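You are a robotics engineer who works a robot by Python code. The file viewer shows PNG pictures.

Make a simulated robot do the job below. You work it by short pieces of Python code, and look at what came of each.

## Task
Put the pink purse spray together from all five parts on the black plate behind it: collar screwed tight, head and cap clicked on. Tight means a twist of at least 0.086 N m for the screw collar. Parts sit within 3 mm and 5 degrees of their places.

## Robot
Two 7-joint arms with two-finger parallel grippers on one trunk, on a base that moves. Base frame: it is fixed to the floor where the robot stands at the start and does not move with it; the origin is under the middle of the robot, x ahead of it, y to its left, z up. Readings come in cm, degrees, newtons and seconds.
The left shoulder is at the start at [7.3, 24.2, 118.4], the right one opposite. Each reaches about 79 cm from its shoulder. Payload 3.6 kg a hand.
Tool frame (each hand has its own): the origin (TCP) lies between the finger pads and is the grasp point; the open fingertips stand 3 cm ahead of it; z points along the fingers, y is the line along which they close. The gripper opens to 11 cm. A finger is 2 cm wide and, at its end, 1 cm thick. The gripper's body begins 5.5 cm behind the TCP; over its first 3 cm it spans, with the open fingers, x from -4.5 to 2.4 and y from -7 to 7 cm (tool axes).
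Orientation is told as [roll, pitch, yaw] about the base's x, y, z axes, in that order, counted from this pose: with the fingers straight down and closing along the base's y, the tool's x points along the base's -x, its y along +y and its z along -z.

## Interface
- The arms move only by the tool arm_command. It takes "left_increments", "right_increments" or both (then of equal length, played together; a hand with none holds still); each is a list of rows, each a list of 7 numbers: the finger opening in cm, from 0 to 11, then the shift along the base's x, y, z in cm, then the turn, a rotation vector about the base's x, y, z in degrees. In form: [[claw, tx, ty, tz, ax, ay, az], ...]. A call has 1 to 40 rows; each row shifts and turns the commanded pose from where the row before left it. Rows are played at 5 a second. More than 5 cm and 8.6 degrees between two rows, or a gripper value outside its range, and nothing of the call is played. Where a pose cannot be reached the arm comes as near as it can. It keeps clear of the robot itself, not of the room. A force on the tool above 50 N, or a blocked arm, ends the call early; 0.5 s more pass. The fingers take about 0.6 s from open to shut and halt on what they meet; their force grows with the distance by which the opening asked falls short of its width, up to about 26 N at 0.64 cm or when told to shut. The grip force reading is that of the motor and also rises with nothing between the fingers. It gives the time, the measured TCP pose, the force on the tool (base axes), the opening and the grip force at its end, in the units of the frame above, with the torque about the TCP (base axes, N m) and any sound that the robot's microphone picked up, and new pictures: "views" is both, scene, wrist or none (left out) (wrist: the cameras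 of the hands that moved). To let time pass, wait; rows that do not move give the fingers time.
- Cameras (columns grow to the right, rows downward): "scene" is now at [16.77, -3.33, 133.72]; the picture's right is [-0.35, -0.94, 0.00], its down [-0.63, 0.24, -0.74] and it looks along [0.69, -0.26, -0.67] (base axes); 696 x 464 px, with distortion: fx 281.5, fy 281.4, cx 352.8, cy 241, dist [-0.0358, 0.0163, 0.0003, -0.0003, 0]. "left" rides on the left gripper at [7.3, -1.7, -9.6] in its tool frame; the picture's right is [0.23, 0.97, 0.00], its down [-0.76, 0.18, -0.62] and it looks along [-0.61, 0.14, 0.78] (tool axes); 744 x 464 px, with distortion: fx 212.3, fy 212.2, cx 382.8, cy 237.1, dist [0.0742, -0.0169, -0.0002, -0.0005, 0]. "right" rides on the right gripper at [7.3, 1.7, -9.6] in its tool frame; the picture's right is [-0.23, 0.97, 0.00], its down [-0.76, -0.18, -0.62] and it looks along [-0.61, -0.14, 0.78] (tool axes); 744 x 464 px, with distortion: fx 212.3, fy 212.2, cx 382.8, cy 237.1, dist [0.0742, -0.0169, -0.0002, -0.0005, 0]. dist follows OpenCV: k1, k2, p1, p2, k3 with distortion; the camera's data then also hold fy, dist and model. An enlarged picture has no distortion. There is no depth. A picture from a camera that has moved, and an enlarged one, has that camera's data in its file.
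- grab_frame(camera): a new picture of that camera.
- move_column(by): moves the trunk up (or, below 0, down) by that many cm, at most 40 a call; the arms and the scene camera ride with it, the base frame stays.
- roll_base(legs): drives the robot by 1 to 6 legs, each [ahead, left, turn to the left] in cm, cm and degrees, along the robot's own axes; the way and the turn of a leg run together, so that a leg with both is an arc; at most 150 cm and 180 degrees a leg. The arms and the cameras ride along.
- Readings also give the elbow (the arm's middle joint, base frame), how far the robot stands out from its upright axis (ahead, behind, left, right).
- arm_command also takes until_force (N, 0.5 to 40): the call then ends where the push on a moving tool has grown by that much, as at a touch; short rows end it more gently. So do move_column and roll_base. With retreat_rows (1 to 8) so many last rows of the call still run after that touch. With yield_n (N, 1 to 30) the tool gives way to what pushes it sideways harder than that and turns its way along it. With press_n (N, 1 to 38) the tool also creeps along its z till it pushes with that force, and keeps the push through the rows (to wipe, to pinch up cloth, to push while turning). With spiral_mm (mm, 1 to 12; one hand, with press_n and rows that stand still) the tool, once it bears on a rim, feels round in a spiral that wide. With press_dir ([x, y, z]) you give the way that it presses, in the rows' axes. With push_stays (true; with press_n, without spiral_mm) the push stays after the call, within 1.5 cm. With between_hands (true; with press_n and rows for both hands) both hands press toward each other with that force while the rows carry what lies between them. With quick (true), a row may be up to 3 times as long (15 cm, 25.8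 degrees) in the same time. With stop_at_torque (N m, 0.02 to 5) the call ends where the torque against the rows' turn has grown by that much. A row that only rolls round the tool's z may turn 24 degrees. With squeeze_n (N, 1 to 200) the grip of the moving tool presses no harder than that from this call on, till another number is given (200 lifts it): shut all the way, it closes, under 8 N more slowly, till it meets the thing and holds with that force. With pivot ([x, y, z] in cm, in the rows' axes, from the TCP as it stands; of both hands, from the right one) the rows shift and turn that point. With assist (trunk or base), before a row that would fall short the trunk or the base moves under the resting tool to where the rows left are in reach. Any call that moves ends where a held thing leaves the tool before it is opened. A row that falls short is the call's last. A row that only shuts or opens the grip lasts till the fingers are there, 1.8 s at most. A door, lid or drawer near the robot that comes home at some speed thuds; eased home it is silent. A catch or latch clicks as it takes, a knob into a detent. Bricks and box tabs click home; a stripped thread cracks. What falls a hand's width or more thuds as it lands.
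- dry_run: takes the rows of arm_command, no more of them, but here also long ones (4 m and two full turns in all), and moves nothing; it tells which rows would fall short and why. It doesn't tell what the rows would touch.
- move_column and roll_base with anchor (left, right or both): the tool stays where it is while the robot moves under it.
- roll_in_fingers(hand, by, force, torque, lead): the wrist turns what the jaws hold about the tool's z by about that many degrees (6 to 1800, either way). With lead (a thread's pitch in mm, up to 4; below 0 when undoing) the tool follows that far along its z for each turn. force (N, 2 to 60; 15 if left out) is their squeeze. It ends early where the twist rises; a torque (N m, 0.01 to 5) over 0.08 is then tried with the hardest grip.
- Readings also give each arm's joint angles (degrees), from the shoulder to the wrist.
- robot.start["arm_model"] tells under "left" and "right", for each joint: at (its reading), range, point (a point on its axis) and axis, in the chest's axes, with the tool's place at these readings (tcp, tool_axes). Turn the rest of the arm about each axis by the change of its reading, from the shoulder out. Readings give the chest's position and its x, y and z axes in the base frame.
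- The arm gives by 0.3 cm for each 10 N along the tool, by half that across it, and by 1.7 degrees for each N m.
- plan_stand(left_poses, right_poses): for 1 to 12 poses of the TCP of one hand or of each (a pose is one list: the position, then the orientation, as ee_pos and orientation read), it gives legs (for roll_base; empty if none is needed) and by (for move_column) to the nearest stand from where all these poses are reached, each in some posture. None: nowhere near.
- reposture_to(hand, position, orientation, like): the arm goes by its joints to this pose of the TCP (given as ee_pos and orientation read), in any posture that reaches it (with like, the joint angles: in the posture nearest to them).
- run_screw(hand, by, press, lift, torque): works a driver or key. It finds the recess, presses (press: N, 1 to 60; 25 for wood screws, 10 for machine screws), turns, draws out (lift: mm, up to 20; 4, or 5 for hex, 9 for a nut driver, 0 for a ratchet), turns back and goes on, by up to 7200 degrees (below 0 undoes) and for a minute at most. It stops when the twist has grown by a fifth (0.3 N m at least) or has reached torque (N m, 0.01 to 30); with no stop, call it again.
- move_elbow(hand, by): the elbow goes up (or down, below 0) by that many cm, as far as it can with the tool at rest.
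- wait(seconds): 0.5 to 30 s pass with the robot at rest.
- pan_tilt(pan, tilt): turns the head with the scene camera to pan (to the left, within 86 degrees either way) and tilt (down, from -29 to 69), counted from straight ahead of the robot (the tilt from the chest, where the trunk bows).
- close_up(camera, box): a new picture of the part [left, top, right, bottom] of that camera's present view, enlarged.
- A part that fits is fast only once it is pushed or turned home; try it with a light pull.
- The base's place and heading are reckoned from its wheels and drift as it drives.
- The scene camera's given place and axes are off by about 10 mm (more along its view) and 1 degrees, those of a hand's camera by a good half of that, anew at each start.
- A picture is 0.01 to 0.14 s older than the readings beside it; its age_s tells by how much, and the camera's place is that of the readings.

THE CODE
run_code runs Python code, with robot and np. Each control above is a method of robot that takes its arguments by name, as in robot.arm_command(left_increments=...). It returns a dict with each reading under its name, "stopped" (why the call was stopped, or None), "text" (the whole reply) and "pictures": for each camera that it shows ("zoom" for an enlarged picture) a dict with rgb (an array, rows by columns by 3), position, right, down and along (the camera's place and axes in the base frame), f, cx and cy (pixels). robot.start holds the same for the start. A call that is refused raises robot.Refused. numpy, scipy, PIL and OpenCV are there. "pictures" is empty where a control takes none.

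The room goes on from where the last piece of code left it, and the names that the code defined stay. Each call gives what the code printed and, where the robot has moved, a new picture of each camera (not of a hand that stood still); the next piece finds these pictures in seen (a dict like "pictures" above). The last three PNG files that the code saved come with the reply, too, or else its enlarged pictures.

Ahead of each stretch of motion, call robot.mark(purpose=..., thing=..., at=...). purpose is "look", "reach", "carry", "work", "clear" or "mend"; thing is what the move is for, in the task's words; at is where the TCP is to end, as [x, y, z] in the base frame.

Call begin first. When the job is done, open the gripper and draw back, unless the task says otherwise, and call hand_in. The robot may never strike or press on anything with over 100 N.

Request:
begin()

```text
The code runs in /workdir/runs/start0.
clock: 0.0
left_ee_pos: [47.46, 4.38, 122.89]
left_orientation: [0.0, -0.2, 0.1]
left_contact_force: [-0.2, -0.3, -0.5]
left_torque: [-0.01, 0.03, -0.02]
left_gripper_width: 10.98
left_grip_force: 0.1
left_joint angles: [126.3, 13.9, -86.2, 77.5, 163.9, -133.2, 117.0]
left_elbow: [34.43, 28.97, 133.28]
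right_ee_pos: [38.35, -26.41, 121.31]
right_orientation: [0.0, 0.1, 0.1]
right_contact_force: [0.3, 0.3, 0.5]
right_torque: [-0.01, -0.01, 0.01]
right_gripper_width: 11.0
right_grip_force: 0.0
right_joint angles: [134.7, 56.7, -91.3, 112.6, -112.6, 138.9, -172.5]
right_elbow: [23.06, -48.66, 129.89]
trunk travel left (down, up): [-30.0, 46.3]
robot x, y, heading: [0.34, -0.44, 0.0]
stands out: [53.2, 27.0, 35.3, 55.2]
chest position: [5.29, -0.01, 118.69]
chest axes: [[0.989, 0.0, -0.1477], [0.0, 1.0, 0.0001], [0.1477, -0.0001, 0.989]]
head pan, tilt: [-20.5, 42.2]
at 0 s; pictures: scene, right, left
```

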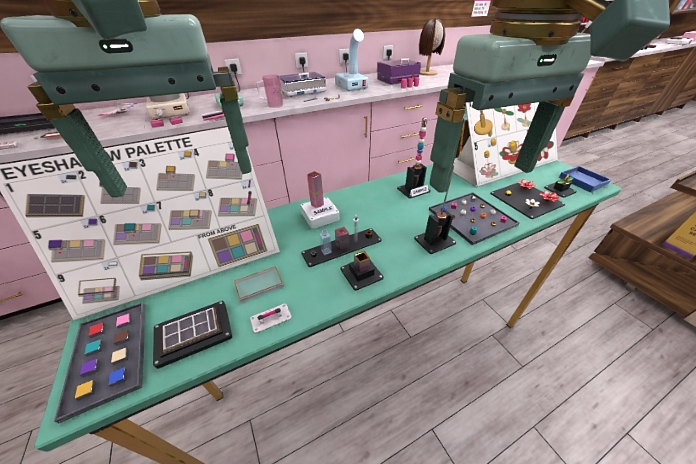

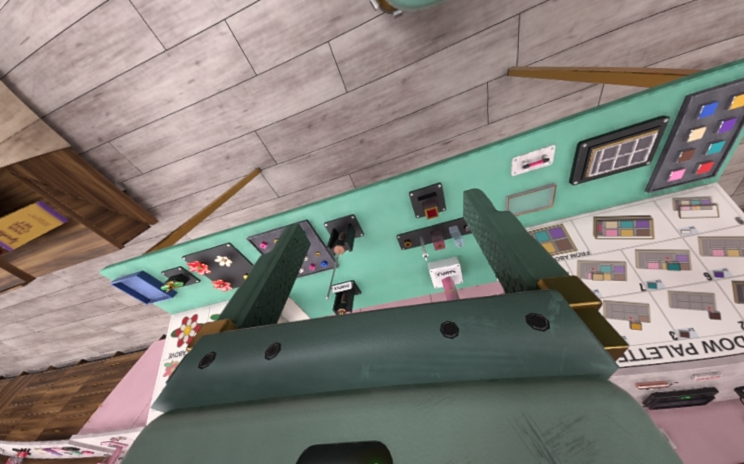

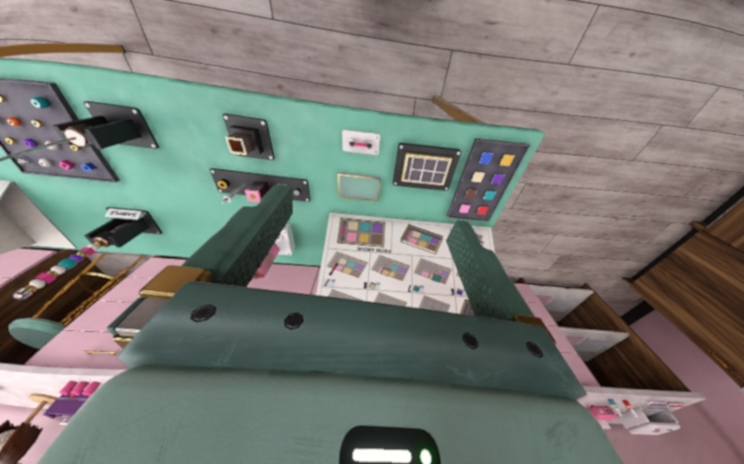

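```python
from PIL import Image
import cv2
print(robot.start.keys())
print(robot.start["arm_model"])
for k,p in robot.start["pictures"].items():
    print(k,{a:(b if a!='rgb' else b.shape) for a,b in p.items()})
z1=robot.close_up(camera="scene",box=[285,205,401,295])
z2=robot.close_up(camera="scene",box=[275,160,375,235])
z3=robot.close_up(camera="right",box=[375,175,499,300])
for z in (z1,z2,z3):
    print({a:(b if a!='rgb' else b.shape) for a,b in z['pictures']['zoom'].items()})
```

```text
dict_keys(['stopped', 'text', 'clock', 'left_ee_pos', 'left_orientation', 'left_contact_force', 'left_torque', 'left_gripper_width', 'left_grip_force', 'left_joint angles', 'left_elbow', 'right_ee_pos', 'right_orientation', 'right_contact_force', 'right_torque', 'right_gripper_width', 'right_grip_force', 'right_joint angles', 'right_elbow', 'trunk travel left (down, up)', 'robot x, y, heading', 'stands out', 'chest position', 'chest axes', 'head pan, tilt', 'pictures', 'arm_model'])
{'left': {'at': [126.27, 13.89, -86.2, 77.48, 163.86, -133.17, 117.04], 'range': [[-66.0, 170.0], [-23.0, 147.0], [-147.0, 147.0], [2.0, 144.0], [-164.0, 164.0], [-164.0, 164.0], [-172.0, 172.0]], 'point': [[1.93, 17.38, 0.02], [1.93, 24.19, 0.02], [9.26, 26.43, 5.4], [26.79, 28.85, 18.52], [31.87, 21.91, 22.94], [38.13, 4.41, 29.11], [38.95, 4.41, 23.67]], 'axis': [[0.0, -1.0, 0.0001], [-0.5921, 0.0001, 0.8059], [-0.7823, -0.24, -0.5747], [0.6036, -0.0644, -0.7947], [-0.3197, 0.8936, -0.3152], [-0.8377, 0.3936, 0.3785], [-0.1498, 0.0011, 0.9887]], 'slides': [False, False, False, False, False, False, False], 'tcp': [40.97, 4.39, 10.32], 'tool_axes': [[-0.9887, -0.0008, -0.1498], [-0.0006, 1.0, -0.0012], [0.1498, -0.0011, -0.9887]]}, 'right': {'at': [134.73, 56.68, -91.32, 112.56, -112.55, 138.88, -172.46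], 'range': [[-66.0, 170.0], [-23.0, 147.0], [-147.0, 147.0], [2.0, 144.0], [-164.0, 164.0], [-164.0, 164.0], [-172.0, 172.0]], 'point': [[1.93, -17.35, 0.02], [1.93, -24.16, 0.02], [5.58, -31.98, 3.64], [15.88, -48.62, 13.76], [21.42, -42.63, 18.94], [29.51, -26.42, 26.37], [30.32, -26.42, 20.93]], 'axis': [[0.0, -1.0, 0.0001], [0.7041, -0.0001, -0.7101], [0.3901, -0.8356, 0.3869], [-0.6903, 0.0127, 0.7234], [0.4131, 0.8278, 0.3796], [-0.0392, 0.8583, -0.5116], [0.1472, -0.0001, -0.9891]], 'slides': [False, False, False, False, False, False, False], 'tcp': [32.31, -26.42, 7.58], 'tool_axes': [[-0.9891, -0.0004, -0.1472], [-0.0004, 1.0, -0.0002], [0.1472, -0.0001, -0.9891]]}}
scene {'position': array([ 16.77,  -3.33, 133.72]), 'right': array([-3.498e-01, -9.368e-01,  1.000e-04]), 'down': array([-0.6299,  0.2351, -0.7402]), 'along': array([ 0.6934, -0.259 , -0.6724]), 'f': 281.5, 'cx': 352.8, 'cy': 241.0, 'fy': 281.4, 'dist': array([-0.0358,  0.0163,  0.0003, -0.0003,  0.    ]), 'model': 'radial', 'age_s': 0.027, 'rgb': (464, 696, 3)}
right {'position': array([ 31.34, -24.84, 130.9 ]), 'right': array([2.262e-01, 9.740e-01, 1.000e-04]), 'down': array([ 0.7618, -0.177 ,  0.6232]), 'along': array([ 0.6071, -0.1409, -0.7821]), 'f': 212.3, 'cx': 382.8, 'cy': 237.1, 'fy': 212.2, 'dist': array([ 0.0742, -0.0169, -0.0002, -0.0005,  0.    ]), 'model': 'radial', 'age_s': 0.021, 'rgb': (464, 744, 3)}
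left {'position': array([ 40.25,   2.63, 132.45]), 'right': array([-2.277e-01,  9.738e-01, -6.000e-04]), 'down': array([0.7612, 0.1783, 0.6236]), 'along': array([ 0.6072,  0.1415, -0.7818]), 'f': 212.3, 'cx': 382.8, 'cy': 237.1, 'fy': 212.2, 'dist': array([ 0.0742, -0.0169, -0.0002, -0.0005,  0.    ]), 'model': 'radial', 'age_s': 0.047, 'rgb': (464, 744, 3)}
{'position': array([ 16.77,  -3.33, 133.72]), 'right': array([-3.498e-01, -9.368e-01,  1.000e-04]), 'down': array([-0.6299,  0.2351, -0.7402]), 'along': array([ 0.6934, -0.259 , -0.6724]), 'f': 1434.0, 'cx': 397.9, 'cy': 183.7, 'age_s': 0.027, 'rgb': (460, 696, 3)}
{'position': array([ 16.77,  -3.33, 133.72]), 'right': array([-3.498e-01, -9.368e-01,  1.000e-04]), 'down': array([-0.6299,  0.2351, -0.7402]), 'along': array([ 0.6934, -0.259 , -0.6724]), 'f': 1713.9, 'cx': 518.0, 'cy': 496.2, 'age_s': 0.027, 'rgb': (460, 696, 3)}
{'position': array([ 31.34, -24.84, 130.9 ]), 'right': array([2.262e-01, 9.740e-01, 1.000e-04]), 'down': array([ 0.7618, -0.177 ,  0.6232]), 'along': array([ 0.6071, -0.1409, -0.7821]), 'f': 789.1, 'cx': 174.6, 'cy': 229.4, 'age_s': 0.021, 'rgb': (462, 744, 3)}
at 0 s; pictures: 002_zoom.png, 003_zoom.png, 004_zoom.png
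```

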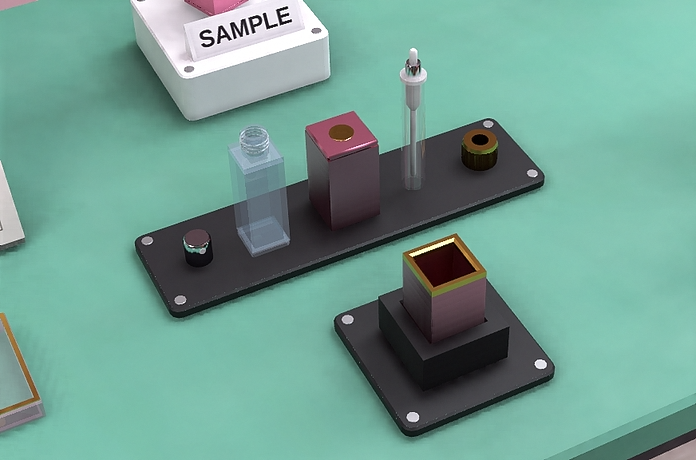

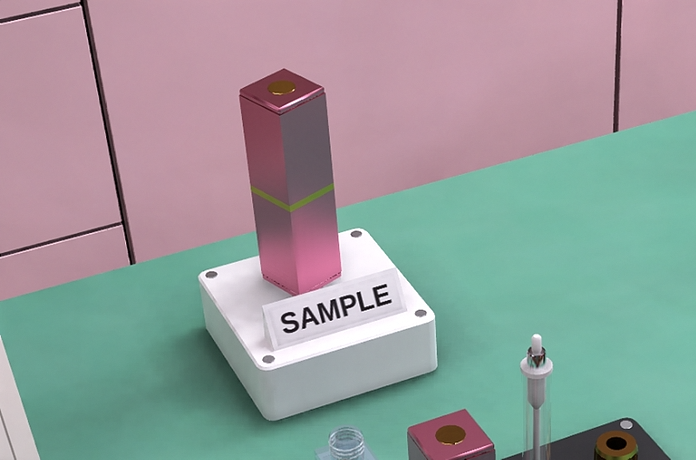

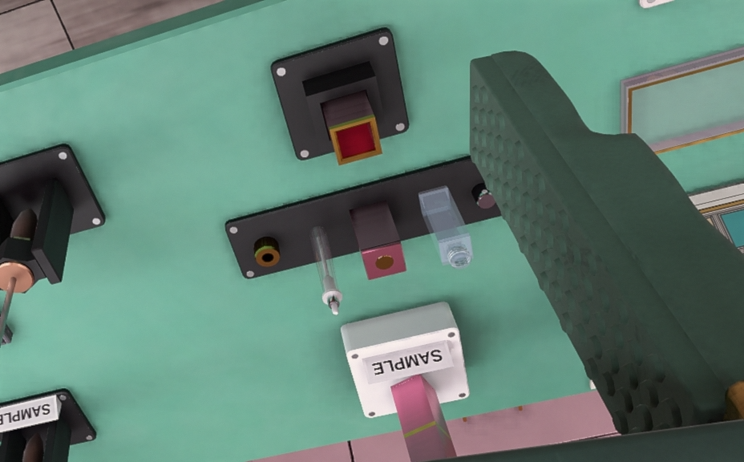

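```python
import pickle
P={}
def cu(name,cam,box,save=False):
    z=robot.close_up(camera=cam,box=box)['pictures']['zoom']
    P[name]=z
    print(name,z['f'],z['cx'],z['cy'],z['rgb'].shape)
    return z
P['s0']=z1['pictures']['zoom'];P['s1']=z2['pictures']['zoom'];P['r0']=z3['pictures']['zoom']
cu('s2','scene',[305,222,355,262])
cu('s3','scene',[335,210,385,250])
cu('l0','left',[200,105,324,215])
```

```text
s2 3233.3 609.8 218.4 (460, 696, 3)
s3 3233.3 265.2 356.3 (460, 696, 3)
l0 914.6 871.9 552.9 (462, 744, 3)
at 0 s; pictures: 005_zoom.png, 006_zoom.png, 007_zoom.png
```

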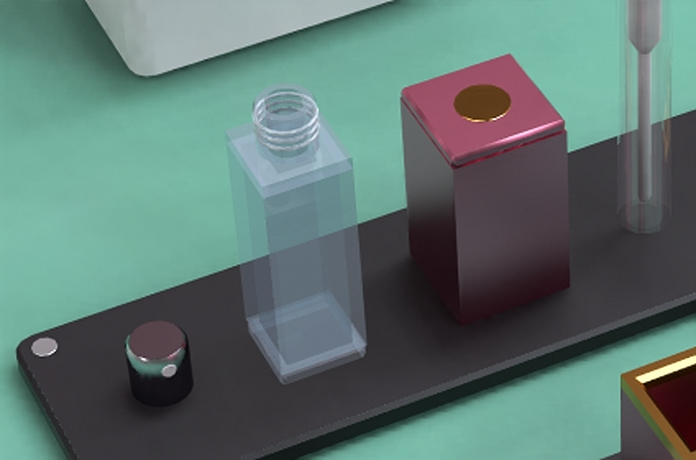

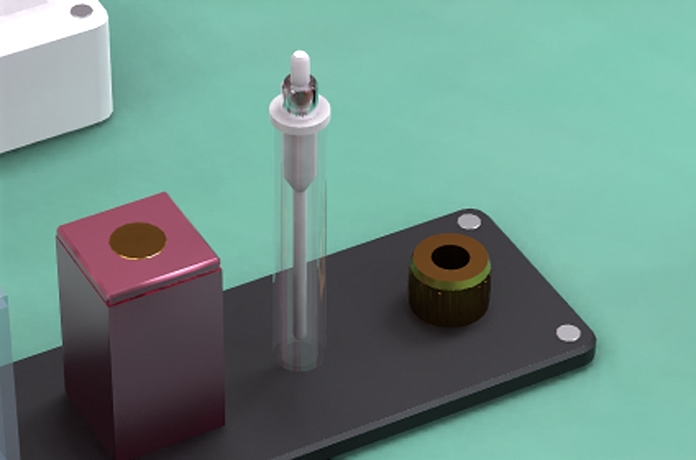

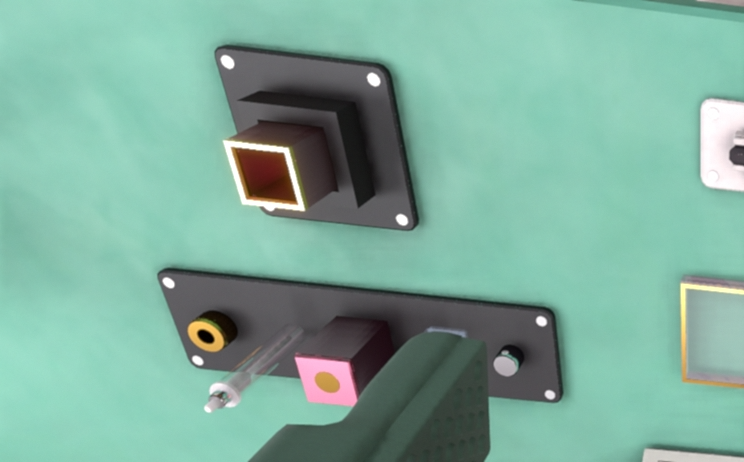

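```python
def ray(p,u,v):
    f=p['f'];fy=p.get('fy',f)
    if 'dist' in p and p['dist'] is not None:
        K=np.array([[f,0,p['cx']],[0,fy,p['cy']],[0,0,1.]])
        x,y=cv2.undistortPoints(np.array([[[u,v]]],float),K,np.array(p['dist'],float))[0,0]
    else:
        x=(u-p['cx'])/f;y=(v-p['cy'])/fy
    d=np.array(p['along'])+x*np.array(p['right'])+y*np.array(p['down'])
    return np.array(p['position'],float),d/np.linalg.norm(d)
def proj(p,X):
    X=np.atleast_2d(X)-np.array(p['position'])
    c=np.stack([X@p['right'],X@p['down'],X@p['along']],1)
    f=p['f'];fy=p.get('fy',f)
    K=np.array([[f,0,p['cx']],[0,fy,p['cy']],[0,0,1.]])
    d=np.array(p['dist'],float) if 'dist' in p else np.zeros(5)
    return cv2.projectPoints(c,np.zeros(3),np.zeros(3),K,d)[0][:,0]
def tri(obs):
    A=np.zeros((3,3));b=np.zeros(3);R=[]
    for n,u,v in obs:
        o,d=ray(P[n],u,v);M=np.eye(3)-np.outer(d,d);A+=M;b+=M@o;R.append((o,M))
    X=np.linalg.solve(A,b)
    return X,[round(float(np.linalg.norm(M@(X-o))),2) for o,M in R]
def onz(p,u,v,z):
    o,d=ray(p,u,v);return o+d*(z-o[2])/d[2]
np.set_printoptions(precision=2,suppress=True)
OBS={
'h_nl':[('s0',413,417),('r0',383.5,40.5),('l0',373.5,79)],
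'h_nr':[('s0',541,364.5),('r0',281,71.5),('l0',227.5,62)],
'h_fl':[('s0',347.5,319.5),('r0',401,127),('l0',402,219)],
'p_nr':[('s0',532,173.5),('r0',233.5,230),('l0',169,283)],
'p_fr':[('s0',487.5,124),('r0',250,274),('l0',197.5,360.5)],
'p_nl':[('s0',180,300),('l0',541.5,321)],
'p_fl':[('s0',147,240.5),('l0',550,395)],
'collar':[('s3',450,257),('r0',267,257),('l0',206,334)],
'pumptop':[('s3',301,54),('r0',335,312),('l0',208,409)],
'cap':[('s3',137,240),('r0',384.5,262),('l0',328,382)],
'vial':[('s2',285,106),('r0',459.5,259)],
'head':[('s2',156,341),('r0',486,201),('l0',506,364)],
'c_nl':[('s0',431,289),('r0',374,115),('l0',288,148)],
'c_nr':[('s0',487.5,269),('r0',329,127.5),('l0',225,141)],
'c_fl':[('s0',403,252),('r0',381.5,153),('l0',305,210)],
'c_fr':[('s0',457,234),('r0',339,165),('l0',243,204)],
}
for k,o in OBS.items():print(k,*tri(o))
cu('s4','scene',[338,245,388,292]);
cu('r1','right',[395,200,457,265]);
cu('r2','right',[420,210,475,260]);
```

```text
h_nl [ 54.32 -17.56  85.03] [1.2, 0.94, 0.55]
h_nr [ 55.09 -24.04  84.99] [1.17, 0.88, 0.59]
h_fl [ 60.8  -16.81  85.03] [1.26, 0.96, 0.55]
p_nr [ 67.21 -29.24  84.85] [1.22, 0.83, 0.63]
p_fr [ 71.76 -28.74  84.85] [1.24, 0.83, 0.64]
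p_nl [ 67.17 -10.84  81.01] [0.53, 0.53]
p_fl [ 72.29 -10.32  80.71] [0.56, 0.56]
collar [ 69.14 -27.11  86.21] [1.17, 0.84, 0.54]
pumptop [ 68.7  -23.19  93.37] [1.17, 0.78, 0.55]
cap [ 68.28 -19.26  89.77] [1.22, 0.86, 0.54]
vial [ 67.52 -14.62  91.24] [0.99, 0.99]
head [ 67.44 -11.49  86.07] [1.25, 0.98, 0.46]
c_nl [ 56.42 -19.22  90.22] [1.06, 0.76, 0.53]
c_nr [ 56.74 -21.9   90.14] [1.07, 0.76, 0.53]
c_fl [ 59.14 -18.96  90.11] [1.15, 0.85, 0.51]
c_fr [ 59.42 -21.59  90.13] [1.21, 0.86, 0.57]
s4 2750.4 248.2 -39.5 (460, 696, 3)
r1 1510.2 66.9 263.3 (462, 744, 3)
r2 1966.6 -221.9 250.4 (462, 744, 3)
at 0 s; pictures: 008_zoom.png, 009_zoom.png, 010_zoom.png
```

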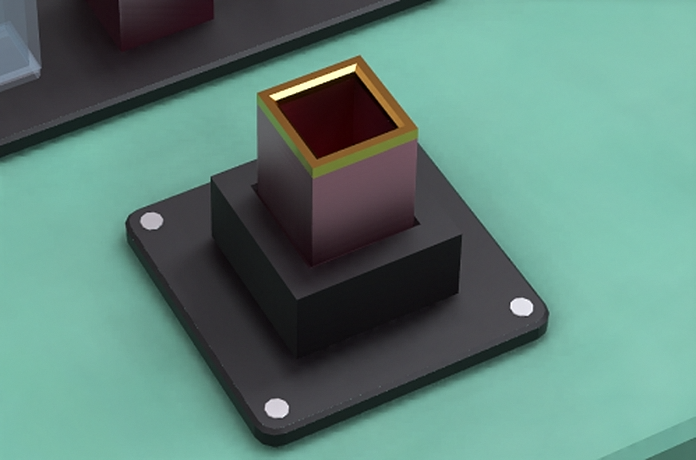

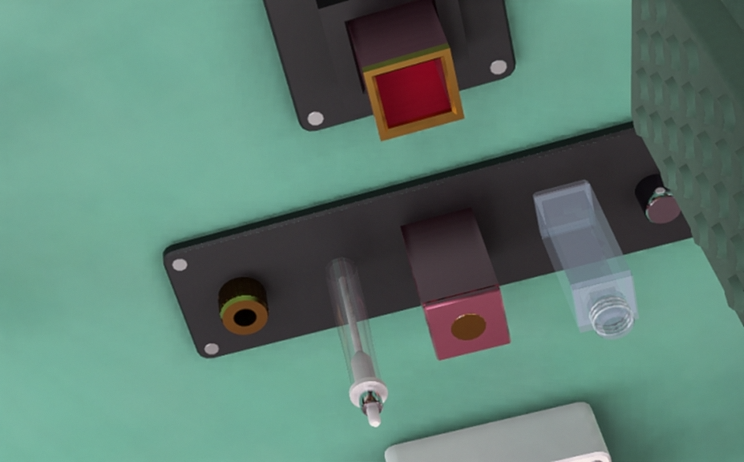

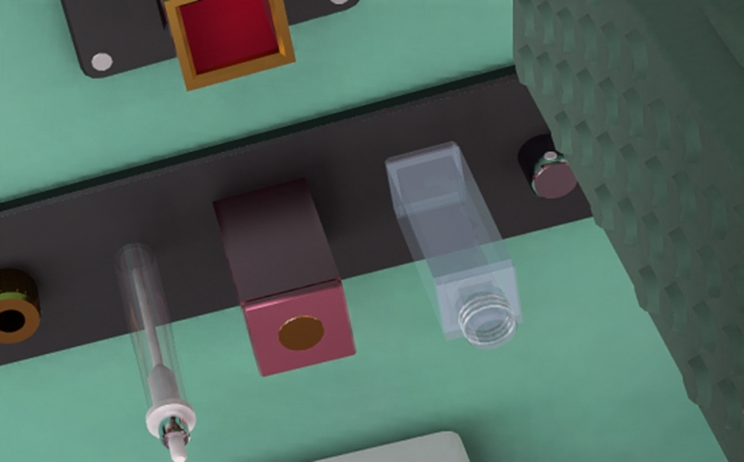

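```python
S=robot.start['pictures']
for uv in [(40,447),(330,322),(620,190)]: print(onz(S['scene'],*uv,84.5))
for uv in [(103,270),(400,178),(740,62)]: print(onz(S['right'],*uv,84.5))
print('base',onz(S['right'],400,10,10),onz(S['right'],385,13,0))
poses=[[69.1,-27.1,88,0,0,6.5],[67.4,-11.5,88,0,0,6.5],[68.7,-23.2,106,0,0,6.5],[58,-20.4,94,0,0,6.5],[58,-20.4,106,0,0,6.5],[58,-20.4,94,0,0,60],[58,-20.4,94,0,0,-60]]
print(robot.plan_stand(right_poses=poses))
print(robot.plan_stand(left_poses=poses))
print(robot.dry_run(right_increments=[[5,20,6,-20,0,0,6.5],[5,10,5,-8,0,0,0]])['text'])
print(robot.dry_run(right_increments=[[5,5,6,-20,0,0,6.5],[5,10,5,-8,0,0,0],[5,1,-12,-5,0,0,0]])['text'])
```

```text
[41.81 35.66 84.5 ]
[46.77 -9.72 84.5 ]
[  60.1  -114.64   84.5 ]
[  60.84 -116.01   84.5 ]
[ 51.49 -25.49  84.5 ]
[45.12 31.48 84.5 ]
base [ 18.89 -15.16  10.  ] [ 17.25 -20.57   0.  ]
{'stopped': None, 'text': 'legs: [[15.0, 0.0, 0.0]]\nby: 0.0', 'legs': [[15.0, 0.0, 0.0]], 'by': 0.0, 'pictures': {}}
{'stopped': None, 'text': 'legs: [[22.5, -22.5, 0.0]]\nby: -10.0', 'legs': [[22.5, -22.5, 0.0]], 'by': -10.0, 'pictures': {}}
right hand would fall short: row 1, 2 (row 1: joint 7 at its end (1 is at the shoulder); short by 1.0 cm and 1.0 degrees; the last pose is in reach with the trunk moved by -5.0 cm; with assist the robot looks for a place from which the rows are in reach)
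every row is in reach
at 0 s; pictures: scene
```

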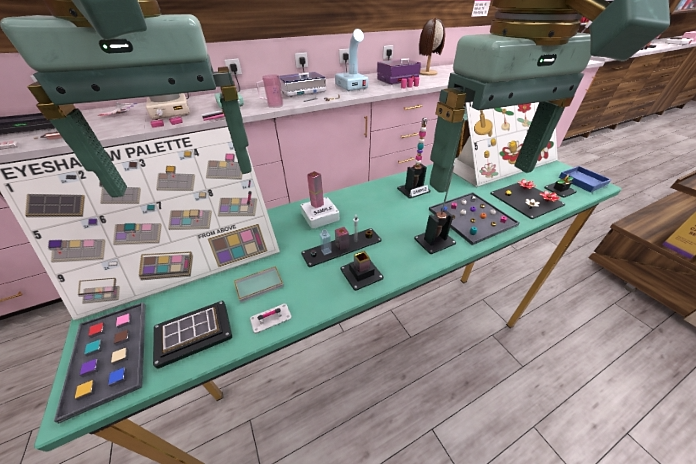

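```python
from scipy.spatial.transform import Rotation as Rot
from scipy.optimize import least_squares
AM=robot.start['arm_model']['right']
R0=np.diag([-1.,1,-1])
def Rtool(rpy): return Rot.from_euler('xyz',rpy,degrees=True).as_matrix()@R0
def fk(q,cp,ca):
    R=np.eye(3);t=np.zeros(3);el=None
    for i in range(7):
        a=np.array(AM['axis'][i]);p=np.array(AM['point'][i])
        Ri=Rot.from_rotvec(a/np.linalg.norm(a)*np.radians(q[i]-AM['at'][i])).as_matrix()
        if i==3: el=R@p+t
        t=R@(p-Ri@p)+t;R=R@Ri
    C=np.array(ca).T
    return cp+C@(R@np.array(AM['tcp'])+t), C@R@np.array(AM['tool_axes']).T, cp+C@el
cp0=np.array(robot.start['chest position']);ca0=robot.start['chest axes']
print(fk(AM['at'],cp0,ca0))
def ik(pos,rpy,q0,cp,ca):
    def r(q):
        p,R,_=fk(q,cp,ca)
        return np.r_[p-pos,20*Rot.from_matrix(R@Rtool(rpy).T).as_rotvec(),0.002*(q-q0)]
    s=least_squares(r,q0);return s.x,np.linalg.norm(s.fun[:6])
for dx,dz in [(15,0),(18,0),(20,0),(15,-5)]:
    print(dx,dz);cp=cp0+[dx,0,dz];q=np.array(AM['at'])
    for ps in [[60,-20,105,0,0,6.5]]+poses[:5]:
        q,e=ik(np.array(ps[:3]),ps[3:],q,cp,ca0);print(ps,q.round(0),round(e,2),fk(q,cp,ca0)[2])
b=onz(S['scene'],279,253,84.5);print('sign br',b, 'bl',onz(S['scene'],74,318,84.5))
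o,d=ray(S['scene'],225,128)
for z in (105,108,111,114,117):print(o+d*(z-o[2])/d[2])
print('beadpen',onz(S['scene'],436,241,85)); o,d=ray(S['scene'],447,185)
for z in (95,100,105,110):print(o+d*(z-o[2])/d[2])
print('sample',tri([('s1',291,207),('r0',424,428)]))
```

```text
(array([ 38.36, -26.43, 121.41]), array([[-1., -0., -0.],
       [-0.,  1., -0.],
       [ 0., -0., -1.]]), array([ 23.03, -48.63, 129.95]))
15 0
[60, -20, 105, 0, 0, 6.5] [ 108.   47.  -91.  112. -119.  113. -158.] 0.0 [ 45.37 -44.91 122.22]
[69.1, -27.1, 88, 0, 0, 6.5] [  89.   44.  -96.   85. -123.   91. -172.] 0.0 [ 46.37 -43.61 113.99]
[67.4, -11.5, 88, 0, 0, 6.5] [  88.   25.  -95.   85. -127.   95. -154.] 0.0 [ 51.14 -34.75 112.75]
[68.7, -23.2, 106, 0, 0, 6.5] [ 110.   41.  -95.   89. -119.  113. -176.] 0.0 [ 47.18 -42.47 123.2 ]
[58, -20.4, 94, 0, 0, 6.5] [  94.   49.  -94.  117. -128.  101. -150.] 0.0 [ 44.68 -45.89 116.26]
[58, -20.4, 106, 0, 0, 6.5] [ 109.   49.  -90.  117. -119.  116. -157.] 0.0 [ 44.46 -45.85 122.42]
18 0
[60, -20, 105, 0, 0, 6.5] [ 108.   49.  -91.  119. -119.  114. -154.] 0.0 [ 47.39 -45.98 122.12]
[69.1, -27.1, 88, 0, 0, 6.5] [  89.   48.  -97.   93. -124.   91. -167.] 0.0 [ 47.86 -45.39 114.23]
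[67.4, -11.5, 88, 0, 0, 6.5] [  88.   28.  -96.   93. -129.   95. -149.] 0.0 [ 53.54 -36.26 112.71]
[68.7, -23.2, 106, 0, 0, 6.5] [ 110.   45.  -94.   97. -119.  114. -172.] 0.0 [ 48.86 -44.18 123.05]
[58, -20.4, 94, 0, 0, 6.5] [  93.   52.  -95.  124. -129.  102. -145.] 0.0 [ 46.7  -46.86 116.18]
[58, -20.4, 106, 0, 0, 6.5] [ 108.   52.  -88.  123. -118.  116. -153.] 0.0 [ 46.51 -46.82 122.23]
20 0
[60, -20, 105, 0, 0, 6.5] [ 108.   51.  -90.  124. -118.  114. -151.] 0.0 [ 48.76 -46.61 122.07]
[69.1, -27.1, 88, 0, 0, 6.5] [  89.   51.  -98.   99. -125.   91. -164.] 0.0 [ 48.87 -46.44 114.38]
[67.4, -11.5, 88, 0, 0, 6.5] [  88.   30.  -96.   98. -130.   96. -145.] 0.0 [ 55.15 -37.1  112.68]
[68.7, -23.2, 106, 0, 0, 6.5] [ 110.   47.  -93.  103. -119.  114. -169.] 0.0 [ 49.99 -45.19 122.93]
[58, -20.4, 94, 0, 0, 6.5] [  93.   53.  -95.  128. -130.  102. -143.] 0.0 [ 48.08 -47.41 116.1 ]
[58, -20.4, 106, 0, 0, 6.5] [ 108.   53.  -87.  128. -118.  116. -150.] 0.0 [ 47.93 -47.38 122.1 ]
15 -5
[60, -20, 105, 0, 0, 6.5] [ 114.   46.  -90.  109. -116.  119. -163.] 0.0 [ 45.14 -44.5  119.91]
[69.1, -27.1, 88, 0, 0, 6.5] [  95.   45.  -96.   87. -122.   97. -174.] 0.0 [ 46.21 -44.22 111.55]
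[67.4, -11.5, 88, 0, 0, 6.5] [  93.   26.  -94.   88. -125.  100. -156.] 0.0 [ 51.34 -35.32 110.58]
[68.7, -23.2, 106, 0, 0, 6.5] [ 116.   40.  -96.   86. -117.  119. -181.] 0.0 [ 46.93 -41.85 121.01]
[58, -20.4, 94, 0, 0, 6.5] [ 100.   50.  -93.  118. -124.  107. -152.] 0.0 [ 44.62 -46.05 113.93]
[58, -20.4, 106, 0, 0, 6.5] [ 116.   48.  -89.  114. -115.  121. -161.] 0.0 [ 44.21 -45.4  120.24]
sign br [69.79 -3.53 84.5 ] bl [65.56 38.78 84.5 ]
[102.5   2.5 105. ]
[ 93.55   1.89 108.  ]
[ 84.59   1.28 111.  ]
[ 75.64   0.67 114.  ]
[ 66.68   0.06 117.  ]
beadpen [ 59.5  -42.23  85.  ]
[ 68.6  -49.22  95.  ]
[ 61.91 -43.29 100.  ]
[ 55.22 -37.37 105.  ]
[ 48.52 -31.44 110.  ]
sample (array([ 85.88, -17.27,  90.33]), [1.14, 1.14])
at 0 s; pictures: none, as the robot has not moved
```

```python
import copy
ST0=robot.start
robot.mark(purpose="reach",thing="glass vial of the purse spray",at=[54.4,-26.4,121.3])
r=robot.roll_base(legs=[[16,0,0]])
print(r['text']);last=r
```

```text
clock: 2.6
left_ee_pos: [62.79, 4.22, 122.88]
left_orientation: [0.0, -0.2, 0.1]
left_contact_force: [0.4, -0.2, 0.1]
left_torque: [-0.01, -0.01, -0.01]
left_gripper_width: 10.98
left_grip_force: 0.1
left_joint angles: [126.3, 13.9, -86.3, 77.4, 164.0, -133.2, 117.0]
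left_elbow: [50.05, 28.51, 133.14]
right_ee_pos: [53.79, -26.45, 121.42]
right_orientation: [0.0, 0.1, 0.1]
right_contact_force: [-0.1, 0.5, 0.6]
right_torque: [0.01, -0.03, 0.02]
right_gripper_width: 11.0
right_grip_force: 0.0
right_joint angles: [134.7, 56.7, -91.3, 112.5, -112.5, 138.9, -172.4]
right_elbow: [38.31, -48.67, 130.0]
trunk travel left (down, up): [-30.0, 46.3]
robot x, y, heading: [15.63, 0.21, 0.2]
stands out: [53.1, 29.4, 35.3, 55.2]
chest position: [20.68, -0.08, 118.73]
chest axes: [[0.9891, -0.001, -0.1469], [0.001, 1.0, 0.0001], [0.1469, -0.0003, 0.9891]]
head pan, tilt: [-20.5, 42.2]
at 3 s; pictures: scene, right, left
```

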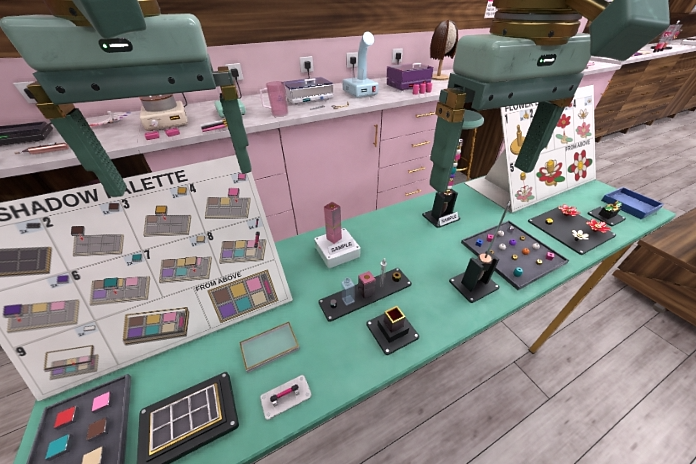

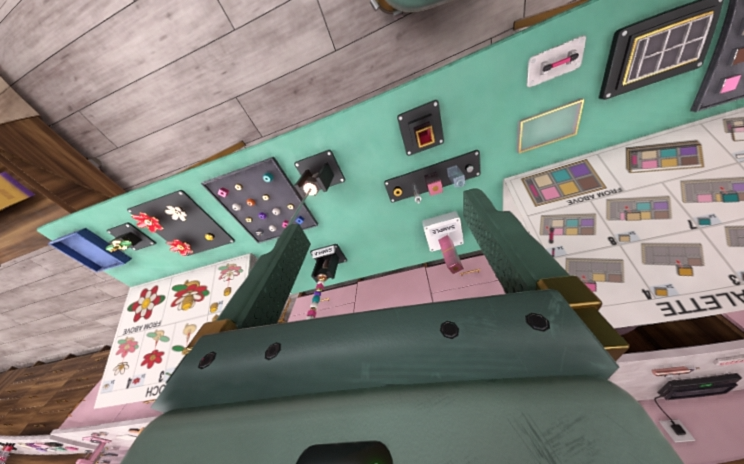

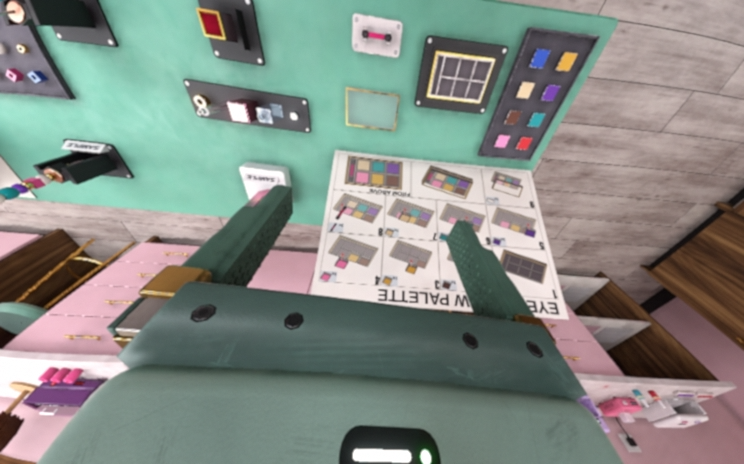

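```python
def cu(name,cam,box):
    z=robot.close_up(camera=cam,box=[int(round(b)) for b in box])['pictures']['zoom']
    z['cam']=cam;z['ee']=np.array(last['right_ee_pos']);z['rpy']=np.array(last['right_orientation']);z['w']=last['right_gripper_width']
    P[name]=z
    print(name,z['f'],z['cx'],z['cy'],z['position'])
    return z
def keep(name,cam,src=None):
    z=dict((src or seen)[cam]);z['cam']=cam;z['ee']=np.array(last['right_ee_pos']);z['rpy']=np.array(last['right_orientation']);z['w']=last['right_gripper_width'];P[name]=z
keep('S1','scene');keep('R1','right');keep('L1','left')
cu('s5','scene',[312,250,428,360]);cu('r3','right',[375,95,490,210]);cu('l1','left',[175,0,320,140]);
```

```text
s5 1166.0 275.8 -37.4 [ 32.04  -3.41 133.74]
r3 878.6 169.9 571.8 [ 46.64 -24.78 130.94]
l1 747.2 820.4 784.1 [ 55.55   2.43 132.46]
at 3 s; pictures: 018_zoom.png, 019_zoom.png, 020_zoom.png
```

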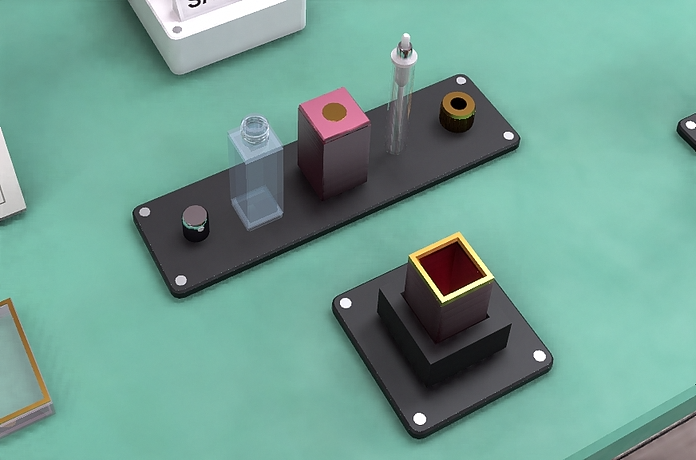

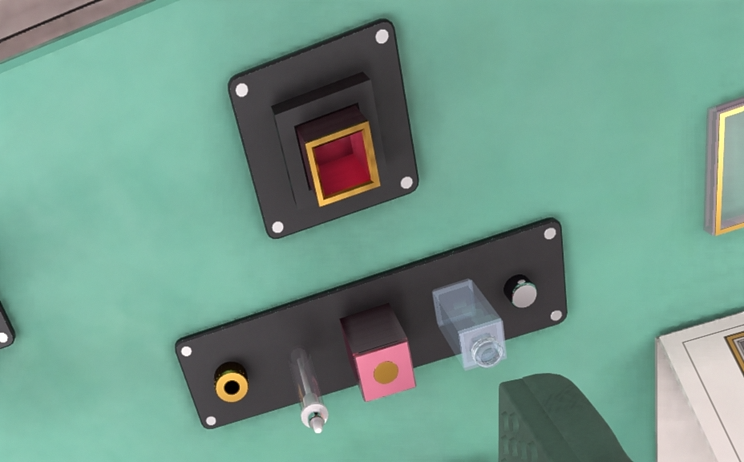

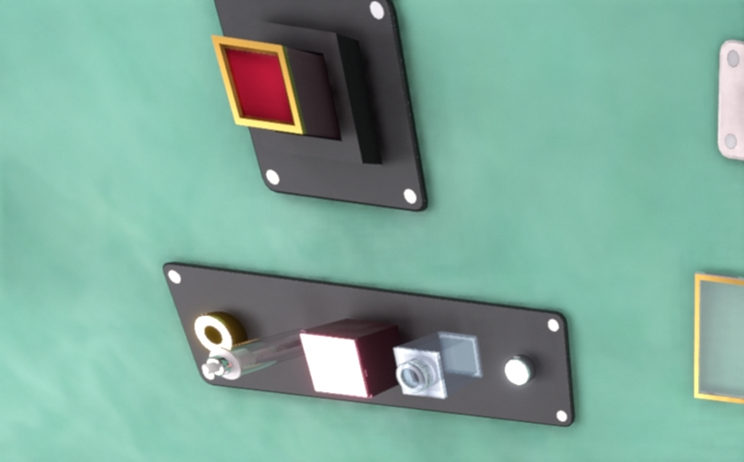

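```python
LOG=[]
def show(r):
    print('t',r['clock'],'pos',r['right_ee_pos'],'rpy',r['right_orientation'],'F',r['right_contact_force'],'T',r['right_torque'],'w',r['right_gripper_width'],'gf',r['right_grip_force'],'stopped',r['stopped'])
    print('  q',r['right_joint angles'],'chest',r.get('chest position'))
    ex={k:v for k,v in r.items() if k not in ST0 and k!='pictures'}
    if ex: print('  ',ex)
def cmd(rows,**kw):
    global last
    r=robot.arm_command(right_increments=[[float(x) for x in row] for row in rows],**kw)
    last=r;LOG.append(r);show(r);return r
GW=11.0
def path_rows(wps,rpy=None,w=None,step=2.5,minrows=2):
    # smooth path from the measured pose through the waypoints (corners rounded)
    p0=np.array(last['right_ee_pos']);pts=np.vstack([p0]+[np.array(x,float) for x in wps])
    if len(pts)>2:
        out=[pts[0]]
        for a,b,c in zip(pts[:-2],pts[1:-1],pts[2:]):
            rr=min(2.0,0.45*np.linalg.norm(b-a),0.45*np.linalg.norm(c-b))
            s=b+(a-b)/np.linalg.norm(a-b)*rr;e=b+(c-b)/np.linalg.norm(c-b)*rr
            for t in np.linspace(0,1,8): out.append((1-t)**2*s+2*t*(1-t)*b+t*t*e)
        out.append(pts[-1]);pts=np.array(out)
    L=np.r_[0,np.cumsum(np.linalg.norm(np.diff(pts,axis=0),axis=1))]
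    rv=np.zeros(3) if rpy is None else Rot.from_matrix(Rtool(rpy)@Rtool(last['right_orientation']).T).as_rotvec(degrees=True)
    n=int(max(minrows,np.ceil(1.5*L[-1]/step),np.ceil(1.5*np.linalg.norm(rv)/8)));n=min(n,40)
    t=np.linspace(0,1,n+1);s=3*t**2-2*t**3
    Q=np.stack([np.interp(s*L[-1],L,pts[:,k]) for k in range(3)],1)
    w1=GW if w is None else w
    return [[GW+(w1-GW)*min(1,(i+1)/max(1,0.6*n))]+list(Q[i+1]-Q[i])+list(rv*(s[i+1]-s[i])) for i in range(n)]
def go(wps,rpy=None,w=None,step=3.0,minrows=2,**kw):
    global GW
    rows=path_rows(wps,rpy,w,step,minrows)
    r=cmd(rows,**kw)
    if w is not None: GW=w
    return r
robot.mark(purpose="reach",thing="glass vial",at=[67.5,-15,91])
go([[58.5,-21,107]],rpy=[0,0,6.5],w=8);
```

```text
t 5.6 pos [58.51, -20.97, 106.82] rpy [0.2, 0.2, 6.2] F [1.4, 1.2, -0.2] T [-0.01, -0.02, -0.01] w 7.9 gf 0.0 stopped None
  q [111.5, 49.9, -91.5, 116.1, -116.6, 115.0, -157.9] chest [20.75, -0.11, 118.79]
   {"right joints allow a turn about the tool's z of": [360.0, -10.0]}
at 6 s; pictures: scene, right
```

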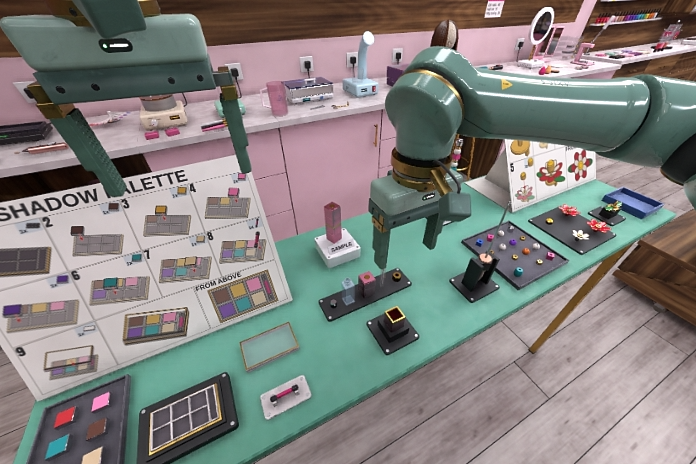

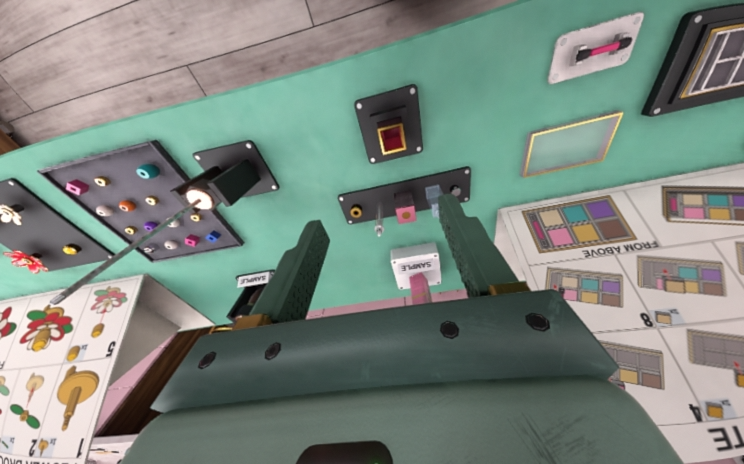

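```python
keep('S2','scene');keep('R2','right')
cu('r4','right',[325,80,485,245]);cu('s6','scene',[360,190,460,280]);cu('r4f','right',[270,180,500,320]);
```

```text
r4 613.2 309.4 438.8 [ 51.16 -20.18 116.55]
s6 1428.6 55.9 260.4 [ 32.12  -3.41 133.72]
r4f 700.2 364.8 189.2 [ 51.16 -20.18 116.55]
at 6 s; pictures: 023_zoom.png, 024_zoom.png, 025_zoom.png
```

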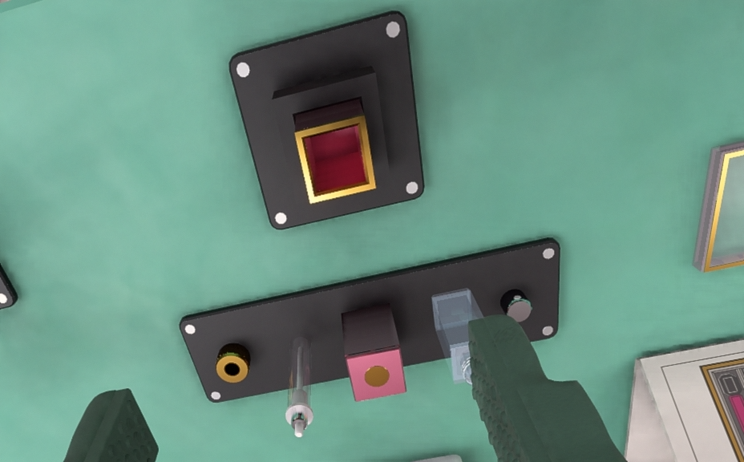

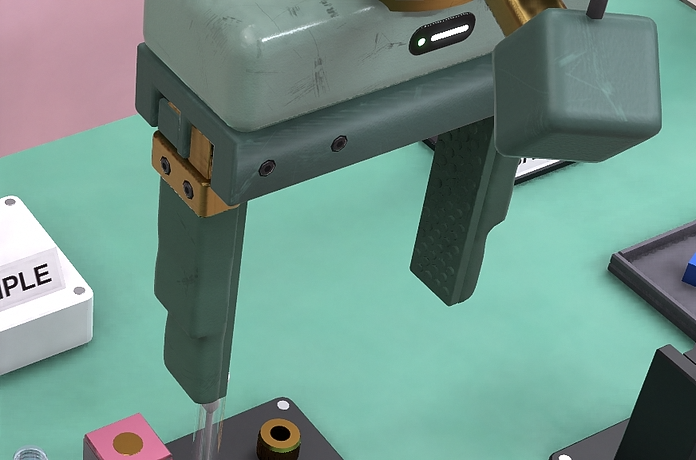

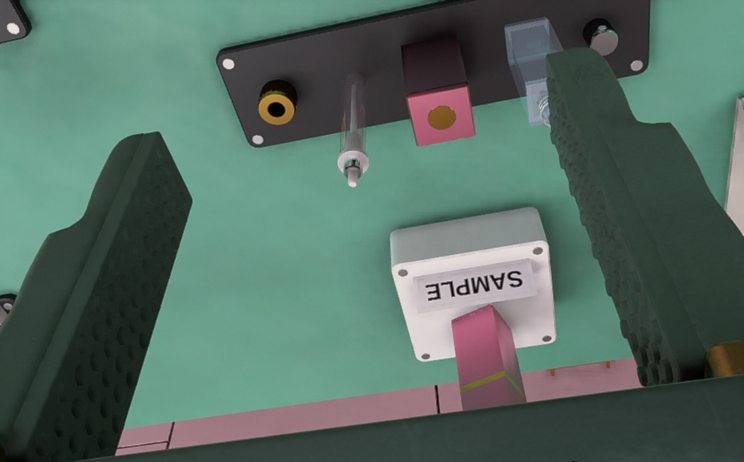

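```python
go([[63.3,-17.8,100.5]],rpy=[0,0,6.5],w=5.5,views='both');
keep('R3','right',last['pictures']);keep('S3','scene',last['pictures'])
print(proj(P['R3'],np.array([[54.3,-17.5,85],[55,-24,85],[71.7,-28.7,85],[70,-9,85]])))
cu('r5','right',[255,15,480,240]);
```

```text
t 6.9 pos [63.31, -18.12, 100.63] rpy [0.0, -0.1, 6.7] F [0.0, 0.3, 0.1] T [0.04, -0.01, -0.01] w 5.5 gf 0.2 stopped None
  q [103.6, 41.1, -94.3, 105.3, -120.6, 106.9, -156.7] chest [20.77, -0.1, 118.79]
   {"right joints allow a turn about the tool's z of": [350.0, -20.0]}
[[377.07  34.02]
 [305.04  56.27]
 [314.79 218.86]
 [457.78 193.61]]
r5 460.1 403.2 455.4 [ 55.97 -17.23 110.31]
at 7 s; pictures: scene, right, 027_zoom.png
```

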